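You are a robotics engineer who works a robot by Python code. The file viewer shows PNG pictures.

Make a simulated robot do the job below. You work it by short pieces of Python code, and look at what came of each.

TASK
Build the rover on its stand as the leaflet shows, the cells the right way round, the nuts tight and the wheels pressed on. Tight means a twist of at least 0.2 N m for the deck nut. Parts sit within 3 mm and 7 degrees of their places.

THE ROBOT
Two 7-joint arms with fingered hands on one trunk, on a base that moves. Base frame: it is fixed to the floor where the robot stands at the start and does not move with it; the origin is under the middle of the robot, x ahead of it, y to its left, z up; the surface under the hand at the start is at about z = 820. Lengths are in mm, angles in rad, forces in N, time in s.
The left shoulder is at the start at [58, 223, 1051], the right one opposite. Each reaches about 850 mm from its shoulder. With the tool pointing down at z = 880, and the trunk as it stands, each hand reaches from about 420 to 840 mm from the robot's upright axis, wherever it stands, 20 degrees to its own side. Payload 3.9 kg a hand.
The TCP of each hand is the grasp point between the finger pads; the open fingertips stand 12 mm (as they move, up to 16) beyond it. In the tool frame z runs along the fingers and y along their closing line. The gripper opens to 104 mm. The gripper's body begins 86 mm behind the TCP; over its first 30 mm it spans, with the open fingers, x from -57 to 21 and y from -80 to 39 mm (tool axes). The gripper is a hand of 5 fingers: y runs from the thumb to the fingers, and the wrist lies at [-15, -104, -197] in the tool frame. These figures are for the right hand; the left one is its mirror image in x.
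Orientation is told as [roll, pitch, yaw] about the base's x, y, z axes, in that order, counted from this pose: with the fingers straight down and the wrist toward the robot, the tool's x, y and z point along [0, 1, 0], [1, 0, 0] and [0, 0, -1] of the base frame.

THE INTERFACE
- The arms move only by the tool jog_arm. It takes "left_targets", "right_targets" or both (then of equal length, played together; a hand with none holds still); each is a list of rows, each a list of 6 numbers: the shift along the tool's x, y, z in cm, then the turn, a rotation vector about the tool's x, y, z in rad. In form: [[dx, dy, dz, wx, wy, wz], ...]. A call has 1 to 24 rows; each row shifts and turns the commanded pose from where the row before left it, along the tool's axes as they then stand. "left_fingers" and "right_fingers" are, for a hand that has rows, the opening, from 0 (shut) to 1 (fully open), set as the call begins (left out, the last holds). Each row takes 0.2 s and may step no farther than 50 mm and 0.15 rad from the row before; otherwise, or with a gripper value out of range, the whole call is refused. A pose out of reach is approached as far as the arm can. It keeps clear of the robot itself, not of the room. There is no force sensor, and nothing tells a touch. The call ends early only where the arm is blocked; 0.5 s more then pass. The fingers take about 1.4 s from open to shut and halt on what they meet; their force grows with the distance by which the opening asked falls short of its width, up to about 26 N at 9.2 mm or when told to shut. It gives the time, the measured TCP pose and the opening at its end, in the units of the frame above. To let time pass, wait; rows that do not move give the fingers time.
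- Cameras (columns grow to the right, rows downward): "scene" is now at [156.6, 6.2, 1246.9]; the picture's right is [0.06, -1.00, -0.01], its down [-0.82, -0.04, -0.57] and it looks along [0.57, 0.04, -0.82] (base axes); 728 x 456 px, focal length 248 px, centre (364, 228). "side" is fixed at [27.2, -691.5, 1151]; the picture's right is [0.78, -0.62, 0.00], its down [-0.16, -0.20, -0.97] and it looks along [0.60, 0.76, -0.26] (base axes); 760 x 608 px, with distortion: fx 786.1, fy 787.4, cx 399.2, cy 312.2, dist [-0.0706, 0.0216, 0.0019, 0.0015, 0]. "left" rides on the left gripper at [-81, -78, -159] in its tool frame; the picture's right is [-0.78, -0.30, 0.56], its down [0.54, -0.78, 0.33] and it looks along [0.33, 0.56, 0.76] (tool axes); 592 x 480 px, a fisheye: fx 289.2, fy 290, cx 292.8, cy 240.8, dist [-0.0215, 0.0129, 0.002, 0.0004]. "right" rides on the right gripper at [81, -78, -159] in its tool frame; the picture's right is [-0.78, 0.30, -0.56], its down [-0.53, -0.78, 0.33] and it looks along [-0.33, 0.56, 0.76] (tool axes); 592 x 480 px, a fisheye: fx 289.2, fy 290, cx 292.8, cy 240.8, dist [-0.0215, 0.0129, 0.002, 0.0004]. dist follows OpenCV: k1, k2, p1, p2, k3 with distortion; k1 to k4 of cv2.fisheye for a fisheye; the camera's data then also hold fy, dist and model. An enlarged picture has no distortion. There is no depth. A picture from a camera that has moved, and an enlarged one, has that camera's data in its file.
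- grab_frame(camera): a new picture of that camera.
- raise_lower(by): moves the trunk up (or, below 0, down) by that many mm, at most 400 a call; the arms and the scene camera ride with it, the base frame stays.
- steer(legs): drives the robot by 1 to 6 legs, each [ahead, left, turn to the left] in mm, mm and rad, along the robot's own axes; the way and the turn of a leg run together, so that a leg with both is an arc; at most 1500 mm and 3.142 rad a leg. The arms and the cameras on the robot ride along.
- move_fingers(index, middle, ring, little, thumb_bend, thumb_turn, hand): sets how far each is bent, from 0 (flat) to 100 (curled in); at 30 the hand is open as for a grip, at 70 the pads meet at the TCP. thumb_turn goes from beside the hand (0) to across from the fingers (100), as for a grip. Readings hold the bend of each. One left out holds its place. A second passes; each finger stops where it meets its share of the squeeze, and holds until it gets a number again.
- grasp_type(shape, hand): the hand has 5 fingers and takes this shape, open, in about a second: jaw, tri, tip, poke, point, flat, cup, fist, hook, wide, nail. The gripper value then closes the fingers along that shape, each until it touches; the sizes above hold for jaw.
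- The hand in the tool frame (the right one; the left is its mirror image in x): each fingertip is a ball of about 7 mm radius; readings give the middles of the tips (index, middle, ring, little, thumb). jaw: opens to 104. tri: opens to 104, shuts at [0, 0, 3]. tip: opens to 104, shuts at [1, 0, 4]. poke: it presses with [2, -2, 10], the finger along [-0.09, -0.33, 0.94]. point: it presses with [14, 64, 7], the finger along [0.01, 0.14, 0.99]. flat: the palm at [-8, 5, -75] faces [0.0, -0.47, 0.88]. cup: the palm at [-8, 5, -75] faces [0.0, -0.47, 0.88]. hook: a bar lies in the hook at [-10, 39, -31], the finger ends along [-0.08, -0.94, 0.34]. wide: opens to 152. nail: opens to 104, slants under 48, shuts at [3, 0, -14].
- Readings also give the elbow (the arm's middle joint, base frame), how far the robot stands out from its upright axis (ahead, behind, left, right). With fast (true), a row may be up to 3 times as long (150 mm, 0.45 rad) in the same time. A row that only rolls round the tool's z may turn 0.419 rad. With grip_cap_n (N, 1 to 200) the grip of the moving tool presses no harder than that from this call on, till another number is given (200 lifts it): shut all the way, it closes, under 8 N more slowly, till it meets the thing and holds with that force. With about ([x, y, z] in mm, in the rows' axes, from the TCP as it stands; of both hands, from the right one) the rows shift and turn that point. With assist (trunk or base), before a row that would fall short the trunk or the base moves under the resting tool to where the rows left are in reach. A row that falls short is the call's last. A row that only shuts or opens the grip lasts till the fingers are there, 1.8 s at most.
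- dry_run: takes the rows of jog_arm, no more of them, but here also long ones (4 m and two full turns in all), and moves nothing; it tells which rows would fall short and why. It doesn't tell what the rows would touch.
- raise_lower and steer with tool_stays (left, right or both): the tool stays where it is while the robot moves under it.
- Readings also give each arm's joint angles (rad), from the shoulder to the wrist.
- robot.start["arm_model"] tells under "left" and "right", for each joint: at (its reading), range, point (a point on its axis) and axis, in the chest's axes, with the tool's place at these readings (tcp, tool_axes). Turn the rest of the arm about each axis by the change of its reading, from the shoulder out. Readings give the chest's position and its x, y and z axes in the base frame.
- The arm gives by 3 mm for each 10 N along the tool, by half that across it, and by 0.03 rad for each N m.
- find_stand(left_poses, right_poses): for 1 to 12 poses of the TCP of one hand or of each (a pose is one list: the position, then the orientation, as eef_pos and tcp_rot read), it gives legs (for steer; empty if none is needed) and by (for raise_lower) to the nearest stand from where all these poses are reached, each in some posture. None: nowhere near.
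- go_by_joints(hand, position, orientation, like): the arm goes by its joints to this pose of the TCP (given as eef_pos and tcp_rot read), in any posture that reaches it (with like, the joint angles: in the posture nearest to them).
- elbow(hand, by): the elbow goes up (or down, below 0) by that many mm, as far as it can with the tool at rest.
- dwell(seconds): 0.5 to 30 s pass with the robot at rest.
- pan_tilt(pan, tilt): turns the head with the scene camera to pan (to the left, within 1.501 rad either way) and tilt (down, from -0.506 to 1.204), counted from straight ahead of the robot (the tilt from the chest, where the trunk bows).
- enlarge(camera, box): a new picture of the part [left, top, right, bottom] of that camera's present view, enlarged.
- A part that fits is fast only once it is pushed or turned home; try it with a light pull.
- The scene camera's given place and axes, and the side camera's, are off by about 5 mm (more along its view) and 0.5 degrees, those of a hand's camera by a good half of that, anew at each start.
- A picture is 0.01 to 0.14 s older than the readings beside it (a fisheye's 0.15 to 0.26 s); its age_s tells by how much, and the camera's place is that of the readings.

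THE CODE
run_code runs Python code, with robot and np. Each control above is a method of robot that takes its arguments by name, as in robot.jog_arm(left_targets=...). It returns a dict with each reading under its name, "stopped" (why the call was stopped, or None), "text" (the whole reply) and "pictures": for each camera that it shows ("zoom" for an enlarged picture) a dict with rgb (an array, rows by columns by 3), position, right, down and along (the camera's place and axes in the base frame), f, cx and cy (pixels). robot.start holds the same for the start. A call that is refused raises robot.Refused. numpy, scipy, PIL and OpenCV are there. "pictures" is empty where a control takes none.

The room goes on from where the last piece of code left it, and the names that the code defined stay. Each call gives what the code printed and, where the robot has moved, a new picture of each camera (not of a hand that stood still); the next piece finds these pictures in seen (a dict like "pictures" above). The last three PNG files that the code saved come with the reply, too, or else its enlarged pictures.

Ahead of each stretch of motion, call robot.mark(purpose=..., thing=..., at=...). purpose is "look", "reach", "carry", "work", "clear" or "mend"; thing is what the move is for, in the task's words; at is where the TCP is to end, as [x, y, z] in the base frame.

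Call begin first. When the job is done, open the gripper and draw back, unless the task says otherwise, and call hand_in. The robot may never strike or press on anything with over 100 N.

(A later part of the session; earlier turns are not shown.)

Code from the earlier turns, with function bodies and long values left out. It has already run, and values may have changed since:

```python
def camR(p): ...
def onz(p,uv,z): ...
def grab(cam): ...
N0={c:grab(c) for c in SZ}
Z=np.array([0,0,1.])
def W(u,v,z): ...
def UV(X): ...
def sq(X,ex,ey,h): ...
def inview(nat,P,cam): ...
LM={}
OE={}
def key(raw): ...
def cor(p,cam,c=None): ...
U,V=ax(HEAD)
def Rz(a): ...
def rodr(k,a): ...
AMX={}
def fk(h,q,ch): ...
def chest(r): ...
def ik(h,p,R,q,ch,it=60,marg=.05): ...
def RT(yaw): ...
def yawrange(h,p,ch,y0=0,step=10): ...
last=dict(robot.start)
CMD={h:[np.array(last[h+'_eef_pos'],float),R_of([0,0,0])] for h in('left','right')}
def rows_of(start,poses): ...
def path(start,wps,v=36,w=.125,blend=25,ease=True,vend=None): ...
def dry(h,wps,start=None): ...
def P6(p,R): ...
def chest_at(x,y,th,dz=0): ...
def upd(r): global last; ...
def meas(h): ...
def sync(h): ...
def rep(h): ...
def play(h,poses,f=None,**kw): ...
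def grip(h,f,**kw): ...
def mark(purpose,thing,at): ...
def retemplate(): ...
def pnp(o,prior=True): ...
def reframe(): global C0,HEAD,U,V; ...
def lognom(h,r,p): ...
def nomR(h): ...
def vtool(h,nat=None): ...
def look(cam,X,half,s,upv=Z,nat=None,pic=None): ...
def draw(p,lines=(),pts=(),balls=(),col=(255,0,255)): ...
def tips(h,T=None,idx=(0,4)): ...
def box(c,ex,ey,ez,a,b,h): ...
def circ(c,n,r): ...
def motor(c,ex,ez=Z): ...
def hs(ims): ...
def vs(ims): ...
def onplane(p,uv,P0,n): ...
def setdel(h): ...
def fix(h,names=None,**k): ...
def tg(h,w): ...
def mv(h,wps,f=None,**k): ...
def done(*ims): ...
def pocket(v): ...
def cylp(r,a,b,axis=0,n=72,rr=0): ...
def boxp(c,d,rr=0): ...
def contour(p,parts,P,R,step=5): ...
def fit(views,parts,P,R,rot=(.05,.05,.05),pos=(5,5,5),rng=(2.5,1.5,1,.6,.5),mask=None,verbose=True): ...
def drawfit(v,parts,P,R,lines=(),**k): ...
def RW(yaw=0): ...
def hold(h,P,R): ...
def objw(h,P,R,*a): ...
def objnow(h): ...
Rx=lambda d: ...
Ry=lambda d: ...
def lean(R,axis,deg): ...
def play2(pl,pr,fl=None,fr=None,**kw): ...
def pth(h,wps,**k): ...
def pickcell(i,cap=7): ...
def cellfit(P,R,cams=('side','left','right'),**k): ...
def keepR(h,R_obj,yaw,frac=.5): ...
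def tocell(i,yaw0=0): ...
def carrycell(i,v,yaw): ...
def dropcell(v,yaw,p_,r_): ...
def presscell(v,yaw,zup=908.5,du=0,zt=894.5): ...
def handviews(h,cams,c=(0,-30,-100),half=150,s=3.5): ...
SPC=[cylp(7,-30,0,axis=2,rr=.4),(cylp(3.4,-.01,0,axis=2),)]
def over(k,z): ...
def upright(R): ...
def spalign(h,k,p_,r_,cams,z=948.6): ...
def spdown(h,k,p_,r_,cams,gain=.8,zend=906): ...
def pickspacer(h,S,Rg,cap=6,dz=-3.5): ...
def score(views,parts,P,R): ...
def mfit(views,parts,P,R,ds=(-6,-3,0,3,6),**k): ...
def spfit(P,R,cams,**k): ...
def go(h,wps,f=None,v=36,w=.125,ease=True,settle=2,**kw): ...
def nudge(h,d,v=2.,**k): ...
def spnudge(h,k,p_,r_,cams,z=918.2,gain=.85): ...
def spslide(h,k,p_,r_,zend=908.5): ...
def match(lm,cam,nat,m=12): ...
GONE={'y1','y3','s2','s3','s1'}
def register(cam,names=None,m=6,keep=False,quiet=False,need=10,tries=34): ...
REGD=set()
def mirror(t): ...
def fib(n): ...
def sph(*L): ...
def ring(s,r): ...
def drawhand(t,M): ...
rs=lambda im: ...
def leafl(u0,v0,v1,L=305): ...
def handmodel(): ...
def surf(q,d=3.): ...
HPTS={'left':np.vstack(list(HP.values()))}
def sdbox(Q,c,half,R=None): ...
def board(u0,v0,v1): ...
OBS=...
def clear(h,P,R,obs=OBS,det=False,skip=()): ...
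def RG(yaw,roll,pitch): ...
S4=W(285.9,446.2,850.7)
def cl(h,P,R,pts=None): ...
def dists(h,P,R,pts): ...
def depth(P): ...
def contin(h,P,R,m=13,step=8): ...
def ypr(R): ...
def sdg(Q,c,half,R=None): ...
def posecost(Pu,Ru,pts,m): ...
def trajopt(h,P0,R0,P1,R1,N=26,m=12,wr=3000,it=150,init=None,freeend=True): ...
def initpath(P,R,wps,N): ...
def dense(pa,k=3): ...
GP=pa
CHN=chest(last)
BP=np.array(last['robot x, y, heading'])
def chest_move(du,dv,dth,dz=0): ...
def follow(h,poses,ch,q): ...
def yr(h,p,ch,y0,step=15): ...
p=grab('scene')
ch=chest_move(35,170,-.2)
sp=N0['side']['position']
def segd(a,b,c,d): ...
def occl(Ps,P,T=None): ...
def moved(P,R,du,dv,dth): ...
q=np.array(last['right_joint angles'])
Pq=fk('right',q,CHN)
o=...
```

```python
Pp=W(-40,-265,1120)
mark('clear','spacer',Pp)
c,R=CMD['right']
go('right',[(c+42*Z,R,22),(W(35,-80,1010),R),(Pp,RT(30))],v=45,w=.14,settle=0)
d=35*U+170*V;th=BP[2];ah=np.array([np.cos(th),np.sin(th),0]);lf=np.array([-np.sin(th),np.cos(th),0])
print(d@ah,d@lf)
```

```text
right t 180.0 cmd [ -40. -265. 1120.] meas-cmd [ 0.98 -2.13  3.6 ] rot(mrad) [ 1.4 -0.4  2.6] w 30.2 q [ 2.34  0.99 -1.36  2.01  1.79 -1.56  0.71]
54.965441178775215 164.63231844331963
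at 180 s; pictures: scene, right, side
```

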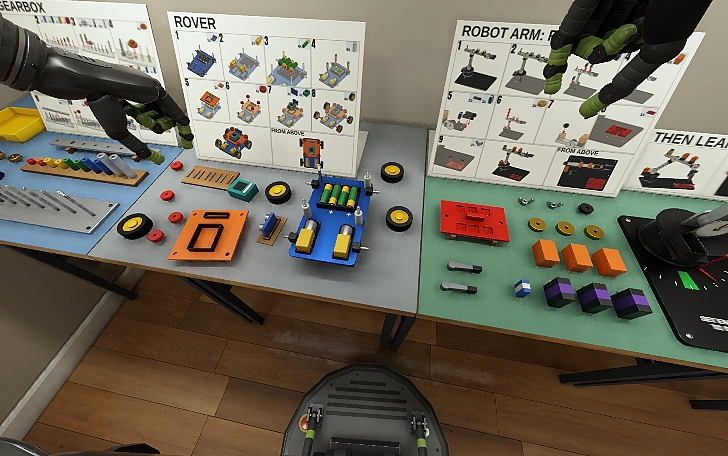

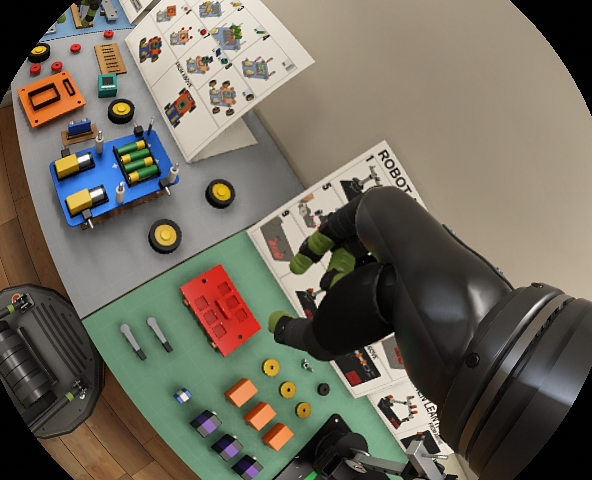

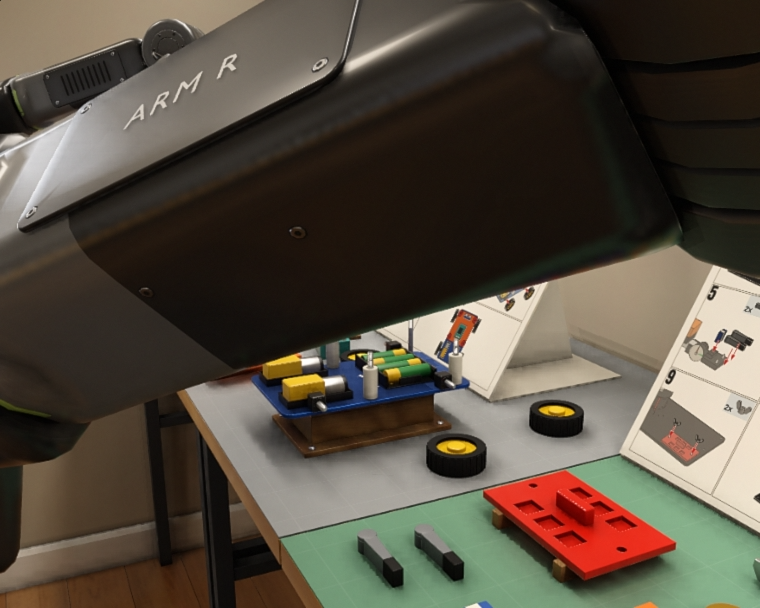

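```python
mark('reach','spacer',S4)
r=upd(robot.steer(legs=[[38,169,-.2]]));print(r['text'][:600])
BP=np.array(last['robot x, y, heading']);CHN=chest(last);print(BP,UV(np.r_[BP[:2],0]))
sync('left');sync('right');fix('left');fix('right');register('scene');register('side')
o=follow('left',GP[::-1],CHN,np.array(last['left_joint angles']))
print([ (round(x[0],1),round(x[1],2)) for x in o[::4]])
ims=[look(c,S4-15*Z,(60,60),4) for c in('scene','left','right') if inview(N0[c],[S4],c)]
done(hs([draw(v,[circ(S4,Z,7),circ(S4-30*Z,Z,7)]) for v in ims]))
```

```text
t: 182.0
left_eef_pos: [612.5, 230.1, 1008.3]
left_tcp_rot: [-0.003, -0.001, -0.94]
left_width: 28.0
left_shape: tip
left_bend: [58.0, 93.0, 95.0, 96.0, 59.0, 100.0]
left_fingertips: [[0.0, 21.0, 3.3], [9.3, -4.4, -48.0], [25.4, -7.5, -56.5], [35.9, -9.0, -62.1], [0.1, -22.6, 3.5]]
left_joint angles: [2.517, 1.361, -1.957, 1.957, 1.89, -1.222, -0.037]
left_elbow: [365.1, 537.8, 1115.6]
right_eef_pos: [433.5, -240.0, 1123.1]
right_tcp_rot: [0.0, 0.0, 0.115]
right_width: 30.2
right_shape: tip
right_bend: [58.0, 93.0, 95.0, 96.0, 58.0, 100.0]
right_fingertips: [[0.0, 22.1, 4.6], [-9.1, -3.8, -48.
[95.3 57.9 -0.3] [-432.     41.84    0.  ]
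left reg n 10 med 0.1 bad [] e [ 0.64 -4.03 -1.11]
left true [  38.12  317.68 1011.8 ] true-cmd [ 0.79 -1.42  3.5 ] rot mrad [ 1.7 -1.8 -0.7]
right reg n 10 med 0.07 bad [] e [ 1.43  3.18 -1.93]
right true [ -38.07 -181.96 1125.21] true-cmd [ 0.59 -3.81  2.11] rot mrad [ 2.1  0.9 -2.1]
scene reg n 10 med 0.08 bad [] e [ 0.88 -0.47 -0.22]
side reg n 10 med 0.04 bad [] e [ 0.42 -0.52  0.22]
[(np.float64(0.1), np.float64(0.6)), (np.float64(0.0), np.float64(0.79)), (np.float64(0.0), np.float64(0.8)), (np.float64(0.0), np.float64(0.79)), (np.float64(0.0), np.float64(0.7)), (np.float64(0.0), np.float64(0.64)), (np.float64(0.0), np.float64(0.79)), (np.float64(0.0), np.float64(0.9)), (np.float64(0.0), np.float64(0.98)), (np.float64(0.0), np.float64(1.05)), (np.float64(0.0), np.float64(1.12))]
at 182 s; pictures: scene, right, left, side, a.png
```

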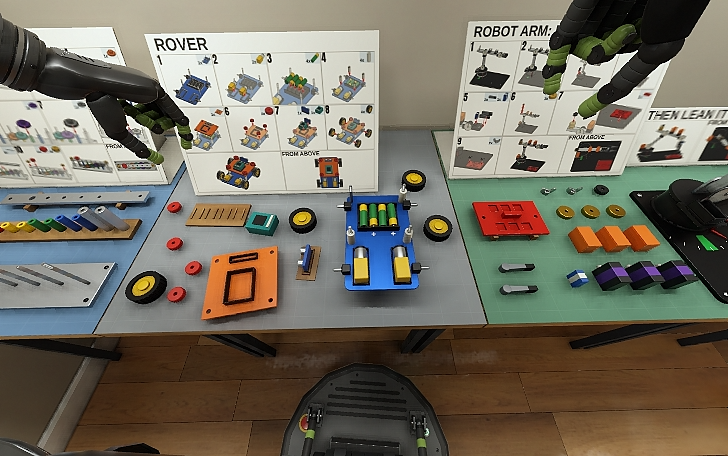

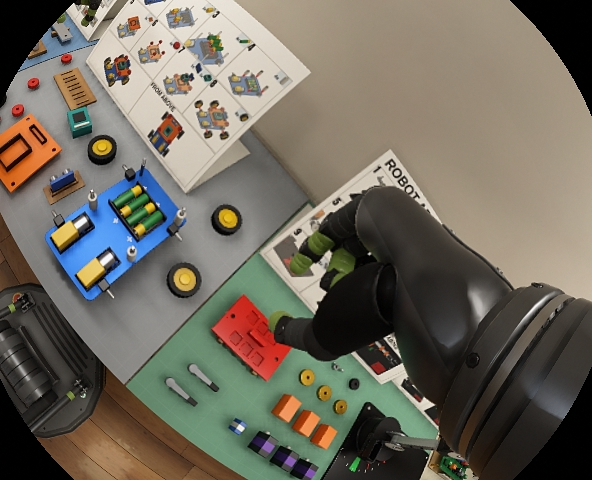

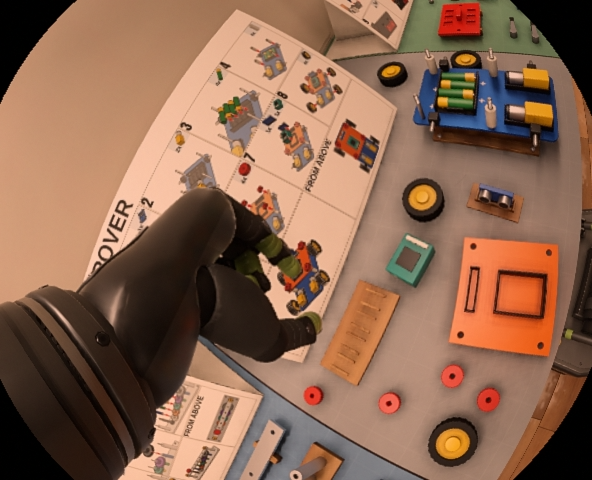

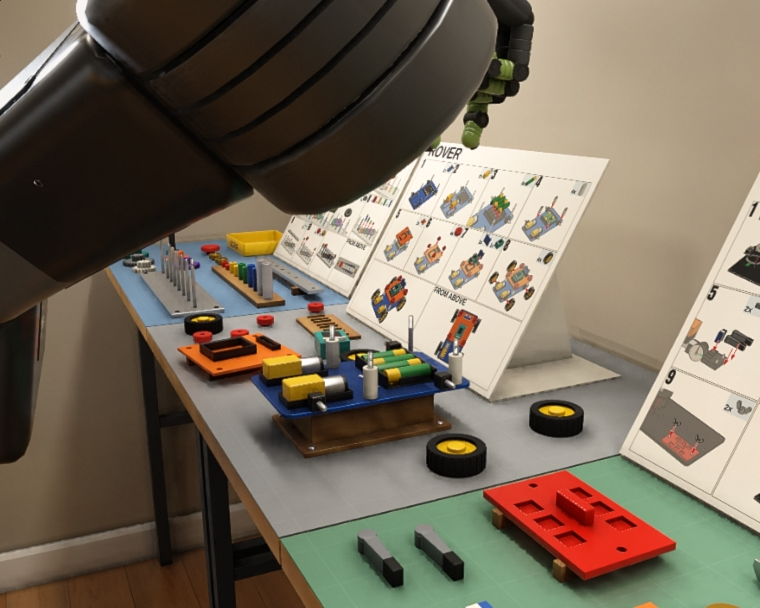

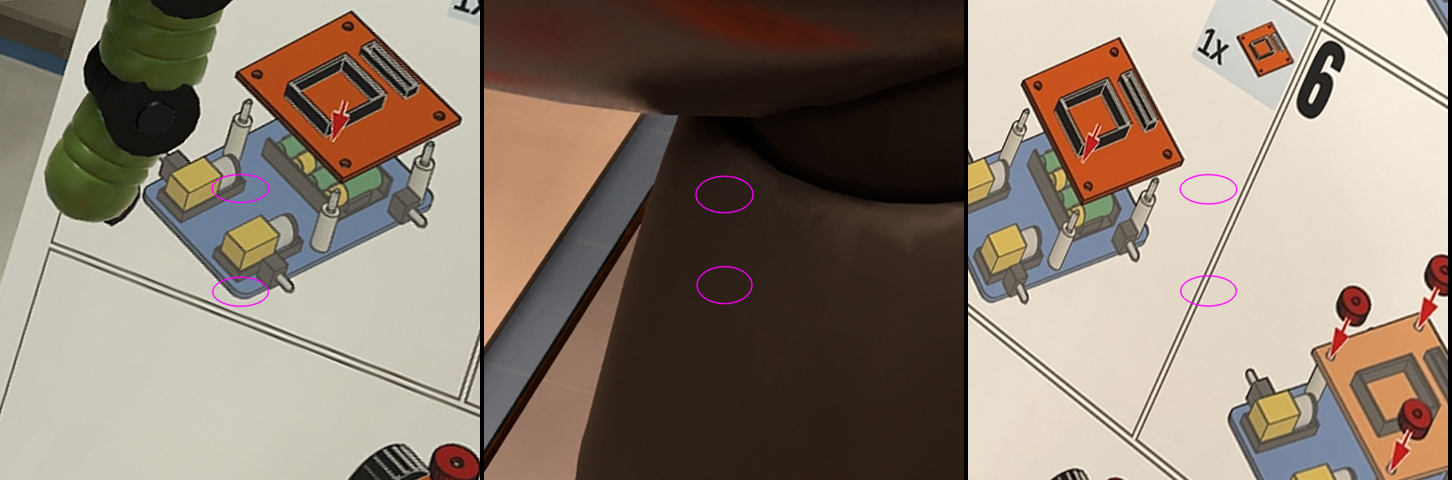

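```python
ps=path(vtool('left'),[(W(110,400,1085),RG(-40,10,-6)),GP[-1]],v=45)
print([clear('left',*p) for p in ps])
print([clear('left',*p) for p in GP[::-1]])
print(dry('left',[tg('left',w) for w in [(W(110,400,1085),RG(-40,10,-6))]+GP[::-2]+[GP[0]]][:24]))
for i in (43,36,30,24,18,12,6,0):
    P,R=GP[i];c=P+R@np.array([-81,-78,-159.]);s=np.linspace(0,1,200)[:,None];Q=UV(c+(S4-c)*s)
    print(i,UV(c),'LOS',sdbox(Q,*OBS['rover']).min().round(1),sdbox(Q,*OBS['gear']).min().round(1),'S4 in tool',R.T@(S4-P))
```

```text
[132.5, 124.7, 115.7, 99.1, 72.8, 50.8, 45.8]
[45.8, 39.9, 34.1, 28.6, 23.3, 18.3, 14.6, 12.5, 11.5, 10.9, 10.7, 11.0, 12.3, 13.3, 14.5, 12.2, 10.5, 10.2, 10.3, 10.4, 9.4, 7.9, 7.2, 7.4, 7.8, 8.4, 8.9, 9.4, 9.7, 9.9, 10.0, 10.5, 11.3, 11.7, 11.9, 12.2, 12.2, 12.3, 12.3, 12.4, 12.5, 12.4, 12.5, 12.5]
every row is in reach
left fingertips at the last pose, as now bent (base frame): [[889.0, 283.0, 841.0], [857.0, 298.0, 888.0], [863.0, 304.0, 904.0], [867.0, 307.0, 916.0], [874.0, 323.0, 842.0]]
43 [  50.89  430.66 1218.33] LOS 27.5 49.2 S4 in tool [-28.3   24.78 262.05]
36 [  93.83  430.02 1192.75] LOS 26.5 50.0 S4 in tool [-46.82  -2.86 224.85]
30 [ 126.75  424.97 1167.04] LOS 23.2 52.2 S4 in tool [-57.46 -26.04 191.14]
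24 [ 151.07  423.38 1133.23] LOS 20.9 53.7 S4 in tool [-66.2  -41.94 152.46]
18 [ 147.74  423.64 1068.16] LOS 19.5 54.7 S4 in tool [-76.   -31.    95.27]
12 [ 136.9   425.51 1012.17] LOS 19.5 54.7 S4 in tool [-59.75 -15.16  51.48]
6 [121.9  426.13 966.18] LOS 19.3 54.8 S4 in tool [-30.    -5.17  21.91]
0 [105.85 425.67 921.49] LOS 18.3 55.4 S4 in tool [ 4.31  0.   -2.52]
at 182 s; pictures: scene, side
```

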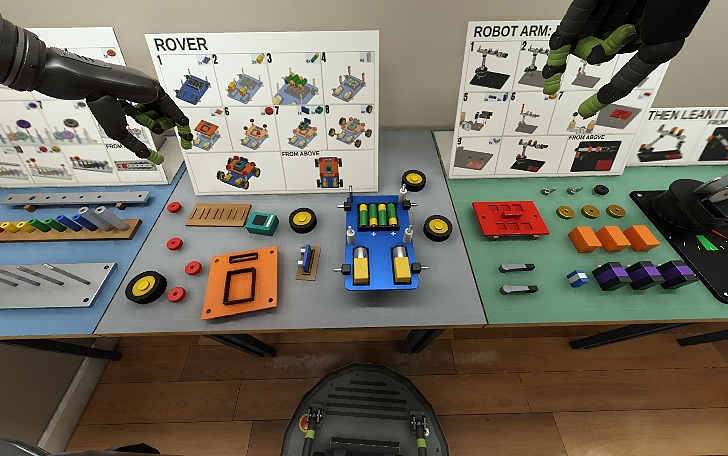

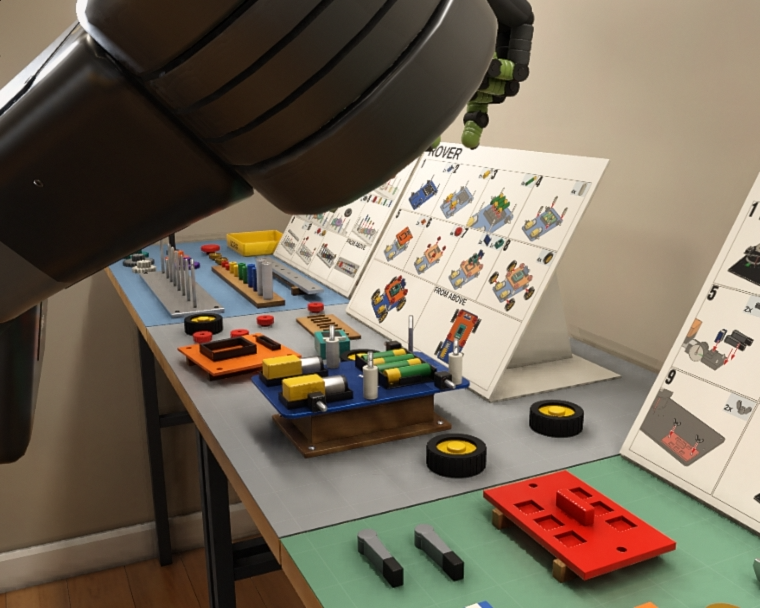

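```python
mark('reach','spacer',GP[0][0])
mv('left',[(W(110,400,1085),RG(-40,10,-6)),(W(180,450,1108),GP[-1][1]),GP[41]+(25,),GP[39]+(14,)],f=.27,v=42)
fix('left')
v=look('left',S4-15*Z,(40,40),8)
print(clear('left',*vtool('left'),det=True))
def edges():
    L=[]
    for k in('rover','gear'):
        c,hf,Rb=OBS[k]
        for sv_ in(-1,1):
            for sn in(-1,1):
                L.append(np.array([W(*(c+Rb@np.array([t*hf[0],sv_*hf[1],sn*hf[2]]))) for t in np.linspace(-1,1,30)]))
        L.append(np.array([W(*(c+Rb@np.array([hf[0],t*hf[1],0]))) for t in np.linspace(-1,1,30)]))
    return L
v2=look('left',W(240,452,1000),(130,130),3)
done(draw(v,[circ(S4,Z,7),circ(S4-30*Z,Z,7)]),draw(v2,edges()))
```

```text
left t 184.4 cmd [ 229.27  457.9  1084.7 ] meas-cmd [-3.42 -2.03  1.9 ] rot(mrad) [-1.6 -4.6 -3.6] w 28.0 q [ 2.35  1.06 -1.86  1.07  2.   -1.12 -0.73]
left reg n 10 med 0.1 bad [] e [-1.95  0.67  1.02]
left true [ 229.3   458.14 1088.44] true-cmd [0.02 0.24 3.74] rot mrad [-1.  -4.1 -3.2]
{'rover': (25.0, 'index3'), 'gear': (61.2, 'index3'), 'wall': (95.8, 'curl'), 'table': (252.3, 'thumb3'), 'foot1': (255.7, 'thumb3'), 'foot2': (249.4, 'thumb3'), 'green': (605.1, 'index')}
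at 184 s; pictures: scene, left, side, a.png, b.png
```

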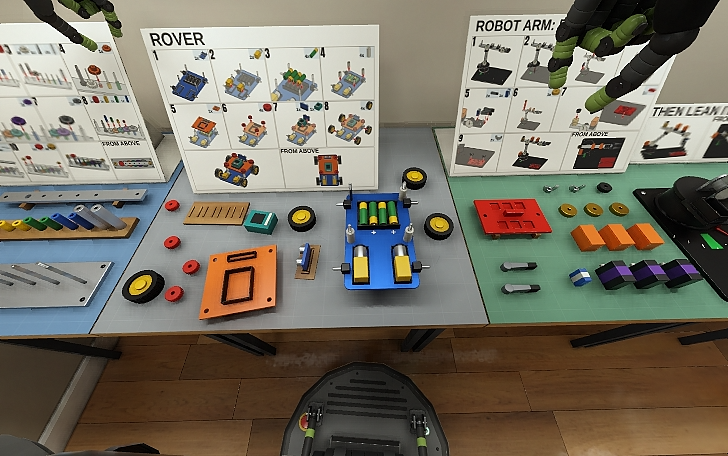

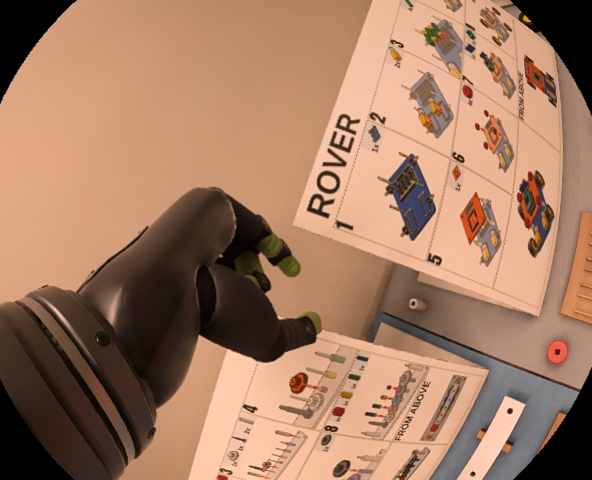

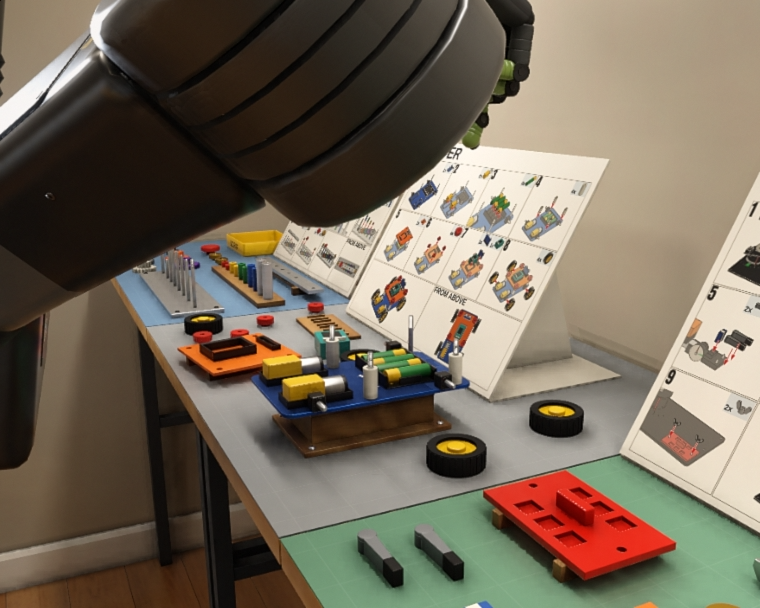

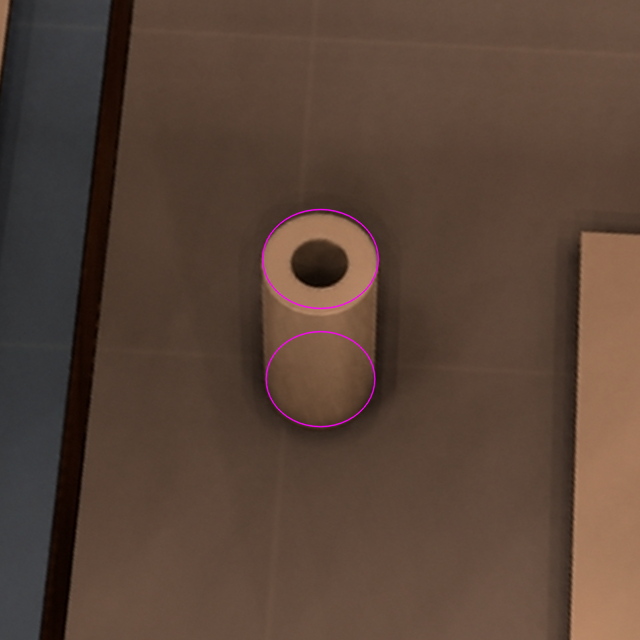

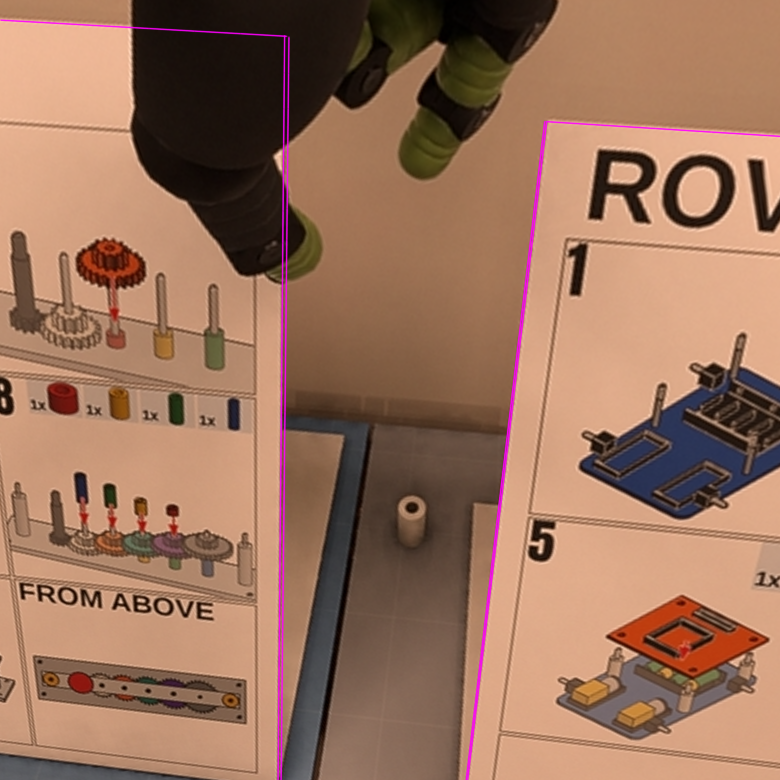

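```python
def gp(i0,i1,v=14):
    st=1 if i1>i0 else -1
    return [GP[i]+(v,) for i in range(i0+st,i1+st,st)]
mv('left',gp(39,25,13));fix('left');print(clear('left',*vtool('left'),det=True))
v=look('left',S4-15*Z,(40,40),8);v2=look('left',vtool('left')[0],(110,110),3.5)
done(hs([draw(v,[circ(S4,Z,7),circ(S4-30*Z,Z,7)]),draw(v2,edges())]),draw(look('scene',vtool('left')[0],(150,150),3),edges()))
```

```text
left t 186.9 cmd [ 304.44  447.49 1022.83] meas-cmd [ 0.   -0.26  2.67] rot(mrad) [-4.5  2.   3.7] w 28.0 q [ 2.1   0.85 -1.77  0.73  2.08 -1.04 -0.93]
left reg n 6 med 0.08 bad [] e [-1.39  1.    1.44]
left true [ 305.42  449.04 1027.72] true-cmd [0.98 1.55 4.89] rot mrad [-4.5 -1.4  4.2]
{'rover': (14.9, 'palm'), 'gear': (8.9, 'curl'), 'wall': (19.9, 'curl'), 'table': (191.8, 'thumb3'), 'foot1': (194.8, 'thumb3'), 'foot2': (189.9, 'thumb3'), 'green': (586.7, 'index')}
at 187 s; pictures: scene, left, side, a.png, b.png
```

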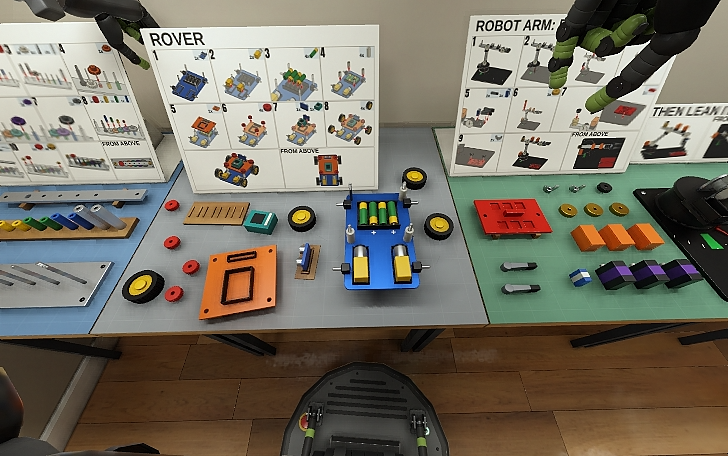

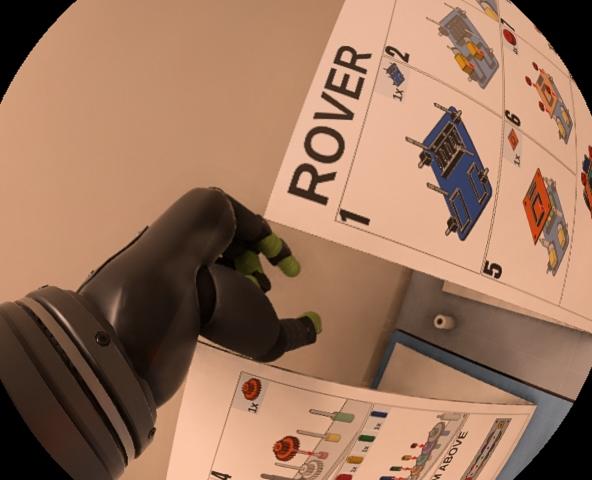

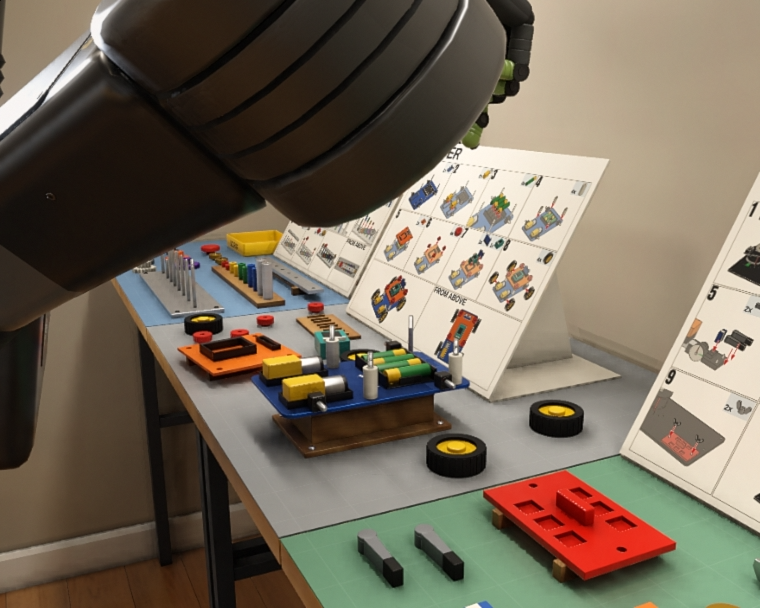

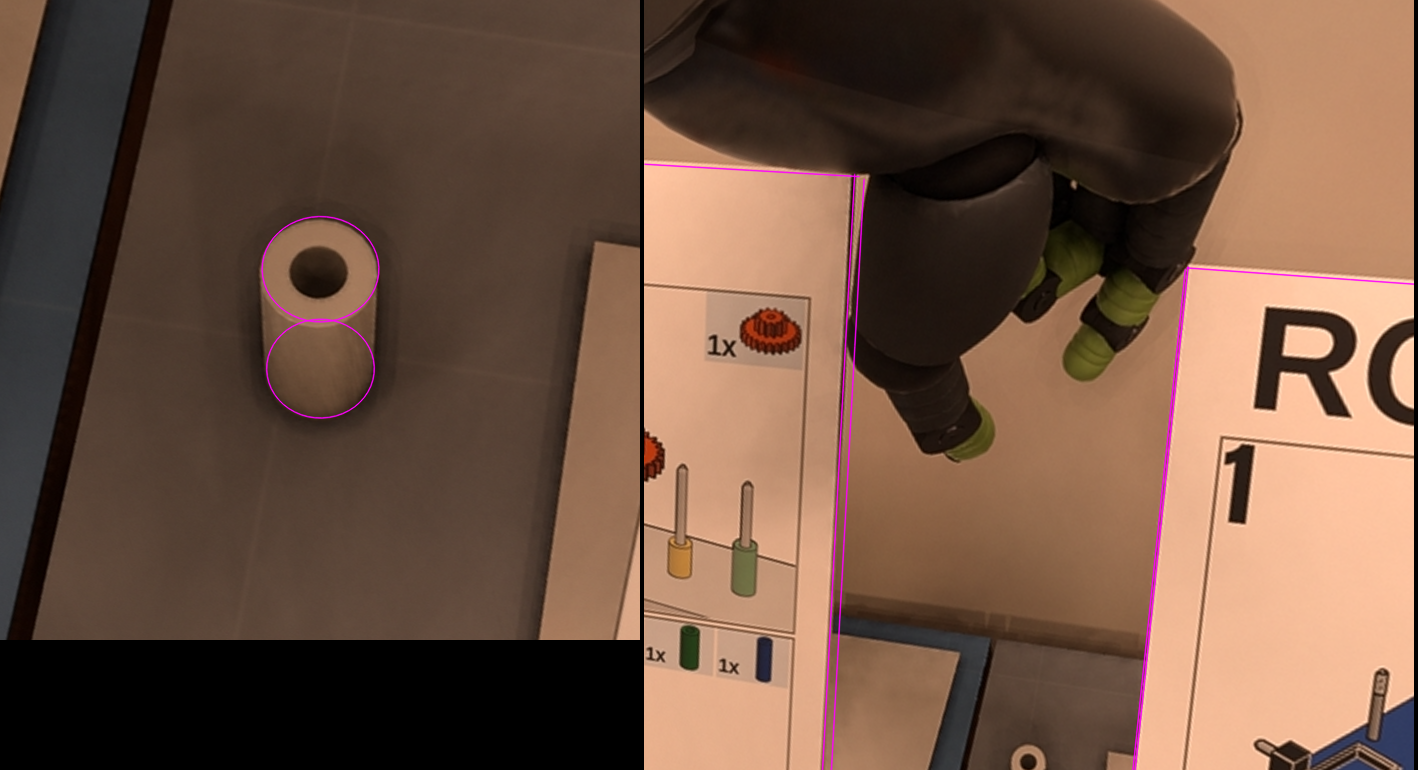

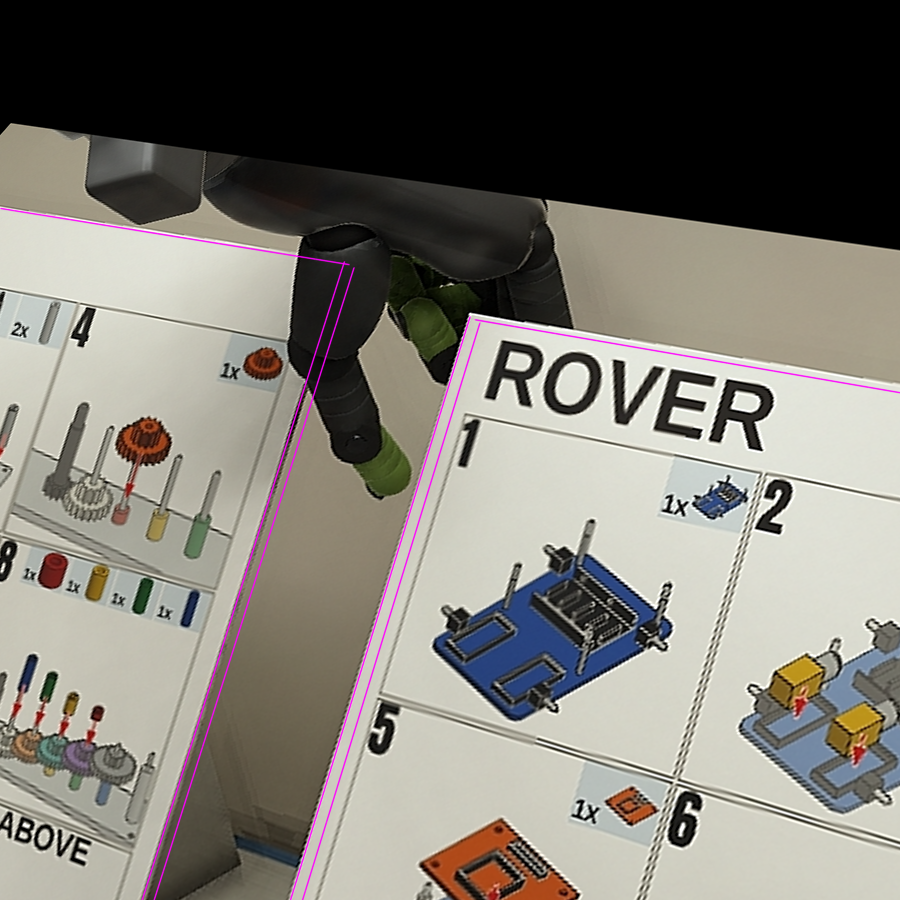

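```python
mv('left',gp(25,9,13));fix('left');print(clear('left',*vtool('left'),det=True))
v=look('left',S4-15*Z,(40,40),8);v2=look('left',vtool('left')[0]-30*Z,(110,110),3.5)
done(hs([draw(v,[circ(S4,Z,7),circ(S4-30*Z,Z,7)]),draw(v2,edges())]))
```

```text
left t 189.8 cmd [303.24 450.51 901.39] meas-cmd [-1.15 -1.44  1.51] rot(mrad) [ 1.7 -2.2  1.3] w 28.0 q [ 1.93  1.01 -1.86  1.1   1.95 -0.64 -1.1 ]
left too few landmarks ['L0', 'G7_12']
left true [302.76 450.51 904.03] true-cmd [-0.49  0.    2.64] rot mrad [ 2.3 -2.2  1.4]
{'rover': (10.3, 'palm'), 'gear': (15.8, 'hypo'), 'wall': (30.2, 'curl'), 'table': (70.8, 'thumb3'), 'foot1': (72.9, 'index3'), 'foot2': (70.2, 'thumb3'), 'green': (575.0, 'index')}
at 190 s; pictures: scene, left, side, a.png
```

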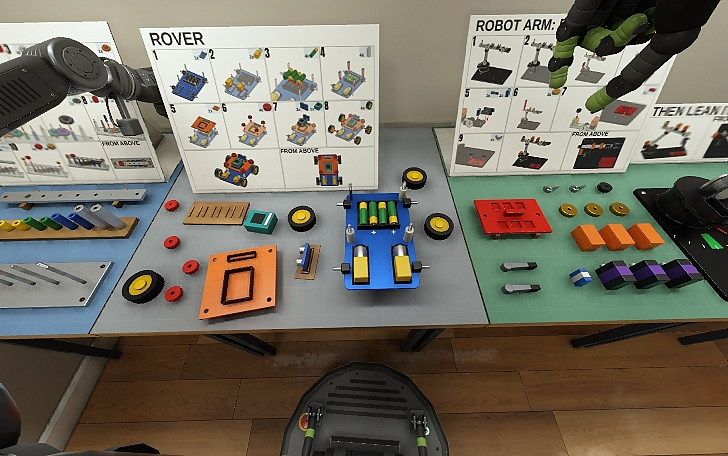

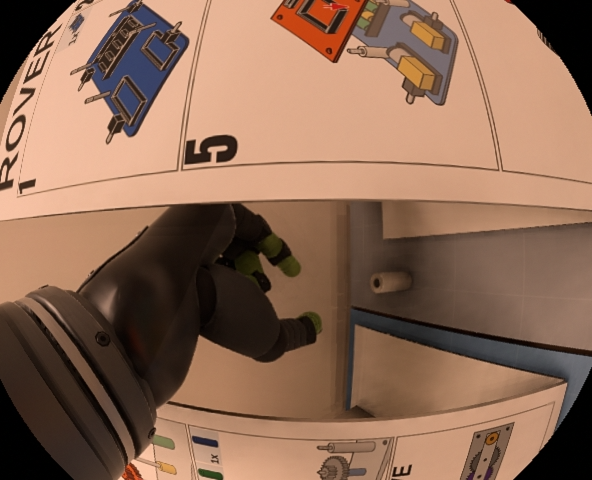

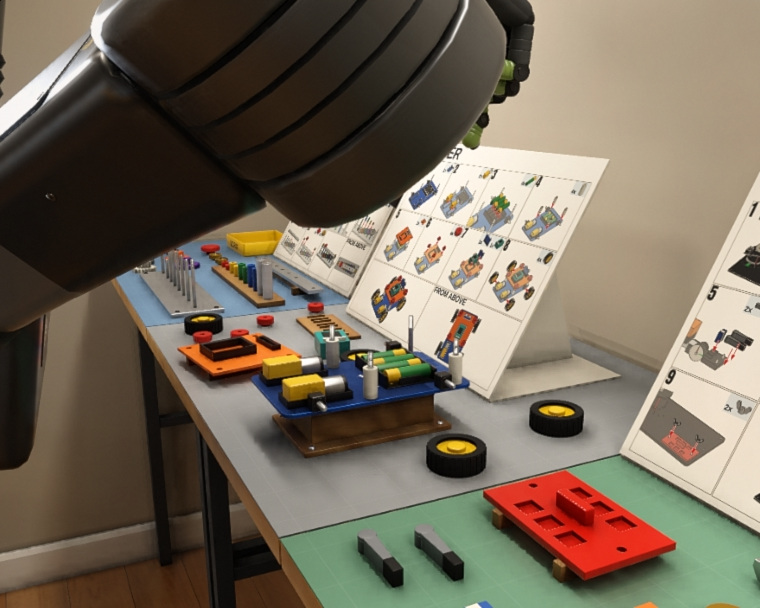

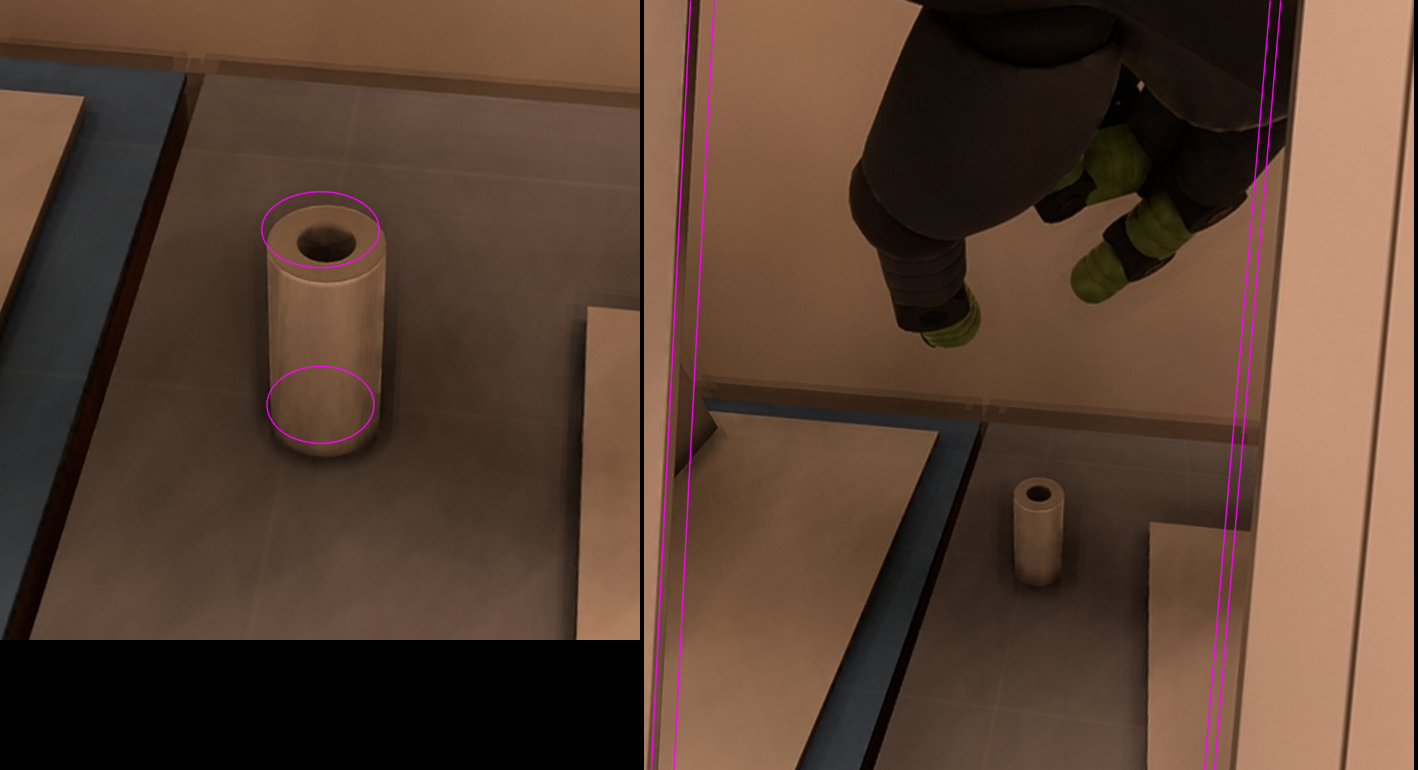

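```python
S4=W(285.5,446.3,850.7)
def regS(extra=('L0','G7_12')):
    nat=grab('left');v=look('left',S4-15*Z,(22,28),10,nat=nat)
    p_,r_=mfit([v],SPC,S4-1.5*Z,RW(),rot=(.002,.002,.001),ds=(-2,0,2))
    o=dict(cam='left',raw=nat['raw'],obs={})
    for nm,X,Y in(('sp_t',S4,p_),('sp_b',S4-30*Z,p_-30*r_[:,2])):
        LM[nm]=dict(X=X,ex=U,ey=V,h=1,s=1,T=None,fixed=True);GONE.add(nm);d=(Y-nat['position'])@camR(nat);o['obs'][nm]=(d/np.linalg.norm(d),1.)
    for n in LM:
        if n in GONE or np.linalg.norm(LM[n]['X']-nat['position'])>330: continue
        if inview(nat,sq(LM[n]['X'],LM[n]['ex'],LM[n]['ey'],LM[n]['h']),'left') and (n[0]!='G' or 410<UV(LM[n]['X'])[1]<480):
            r=match(LM[n],'left',nat,6)
            if r and r[1]>.7: o['obs'][n]=r
    e,rs=pnp(o);print({k:round(float(x),2) for k,x in rs.items()},e)
    return nat,e,drawfit(v,SPC,p_,r_)
nat,e,im=regS();done(im)
```

```text
fit [282.9  445.05 851.37] drot deg [ 0.04 -0.03  0.  ] inl [0.96]
{'sp_t': 0.06, 'sp_b': 0.04, 'L0': 0.03, 'G7_12': 0.14} [-0.   -0.   -0.   -0.56  1.31  2.12]
at 190 s; pictures: a.png
```

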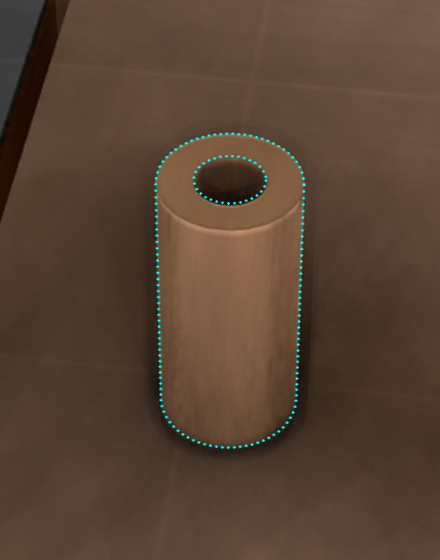

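```python
def useS():
    nat,e,im=regS();OE[key(nat['raw'])]=e;REGD.add((key(nat['raw']),last['t']));N0['left']=cor(nat,'left');setdel('left');return im
OE[key(nat['raw'])]=e;REGD.add((key(nat['raw']),last['t']));N0['left']=cor(nat,'left');setdel('left')
print(clear('left',*vtool('left'),det=True))
for i in range(0,9,2): print(i,clear('left',*GP[i],det=True))
print(np.array(last['left_fingertips']))
print(GP[0][1].T@(S4-GP[0][0]))
done(draw(look('left',vtool('left')[0]-30*Z,(110,110),3.5),edges(),balls=[(t,7) for t in tips('left')] if False else ()))
```

```text
left true [305.   451.75 903.71] true-cmd [1.76 1.24 2.32] rot mrad [ 1.4 -2.8  2. ]
{'rover': (12.7, 'palm'), 'gear': (13.6, 'palm'), 'wall': (28.0, 'curl'), 'table': (70.4, 'thumb3'), 'foot1': (73.3, 'index3'), 'foot2': (69.5, 'thumb3'), 'green': (576.4, 'index')}
0 {'rover': (12.5, 'palm'), 'gear': (19.0, 'palm'), 'wall': (50.8, 'curl'), 'table': (14.0, 'index3'), 'foot1': (15.8, 'index3'), 'foot2': (23.3, 'thumb3'), 'green': (568.1, 'index')}
2 {'rover': (12.4, 'palm'), 'gear': (17.1, 'palm'), 'wall': (45.8, 'curl'), 'table': (27.2, 'thumb3'), 'foot1': (28.1, 'index3'), 'foot2': (31.6, 'thumb3'), 'green': (570.0, 'index')}
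4 {'rover': (12.4, 'palm'), 'gear': (15.8, 'palm'), 'wall': (40.7, 'curl'), 'table': (40.2, 'thumb3'), 'foot1': (41.3, 'index3'), 'foot2': (42.0, 'thumb3'), 'green': (572.0, 'index')}
6 {'rover': (12.3, 'palm'), 'gear': (14.7, 'palm'), 'wall': (35.8, 'curl'), 'table': (53.2, 'thumb3'), 'foot1': (54.8, 'index3'), 'foot2': (53.4, 'thumb3'), 'green': (574.0, 'index')}
8 {'rover': (12.2, 'palm'), 'gear': (14.2, 'palm'), 'wall': (31.0, 'curl'), 'table': (66.3, 'thumb3'), 'foot1': (68.7, 'index3'), 'foot2': (65.6, 'thumb3'), 'green': (576.0, 'index')}
[[  0.   21.    3.3]
 [  9.3  -4.4 -48. ]
 [ 25.4  -7.5 -56.5]
 [ 35.9  -9.  -62.1]
 [  0.1 -22.6   3.5]]
[ 4.08 -0.3  -2.69]
at 190 s; pictures: a.png
```

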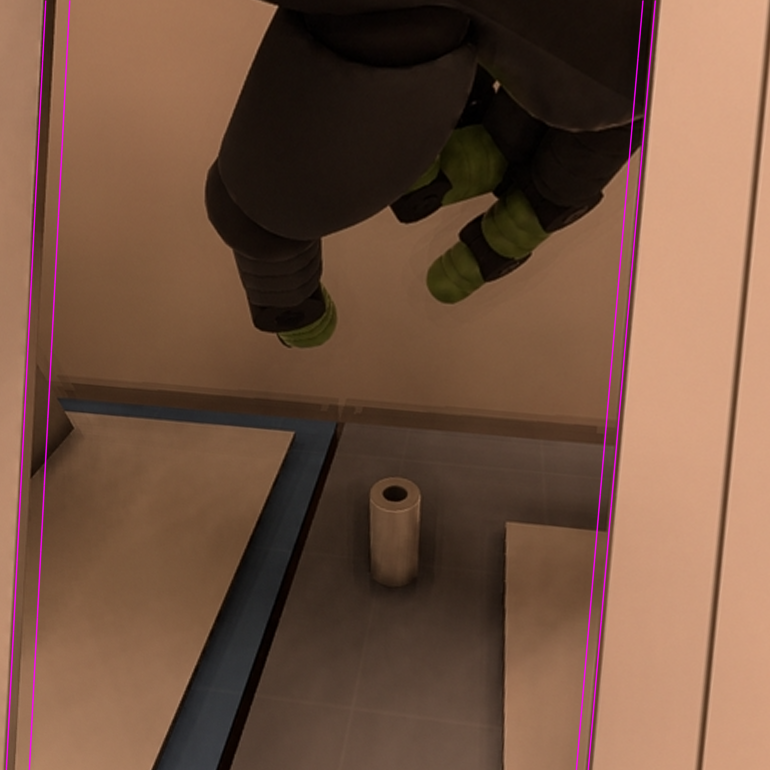

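```python
Rg=GP[0][1];g=S4-7*Z-3*Rg[:,2]+.9*Rg[:,1];dg=g-GP[0][0];print(dg)
mv('left',[(GP[i][0]+dg*(9-i)/9,GP[i][1],12 if i>2 else 6) for i in range(8,-1,-1)])
im=useS();P,R=vtool('left');print('spacer grip pt in tool',R.T@(S4-7*Z-P));print(clear('left',P,R,det=True))
done(hs([im,draw(look('left',S4-10*Z,(45,35),8),edges())]))
```

```text
[-0.06 -0.66  0.  ]
left t 192.1 cmd [282.65 443.32 843.74] meas-cmd [ 0.82 -1.33  0.36] rot(mrad) [ 0.2 -0.9 -0.5] w 28.0 q [ 1.89  1.07 -1.93  1.25  1.88 -0.49 -1.13]
fit [281.22 443.73 850.72] drot deg [-0.01  0.03  0.  ] inl [0.82]
{'sp_t': 0.08, 'sp_b': 0.07, 'G6_12': 0.01, 'G7_12': 0.03} [-0.   -0.    0.   -1.09  2.6   2.59]
left true [285.35 444.3  846.13] true-cmd [2.7  0.99 2.39] rot mrad [ 3.4 -3.2  0.1]
spacer grip pt in tool [-0.57 -1.61  2.65]
{'rover': (11.7, 'flange'), 'gear': (19.5, 'flange'), 'wall': (49.9, 'curl'), 'table': (14.1, 'index3'), 'foot1': (15.3, 'index3'), 'foot2': (24.1, 'thumb3'), 'green': (567.2, 'index')}
at 192 s; pictures: scene, left, side, a.png
```

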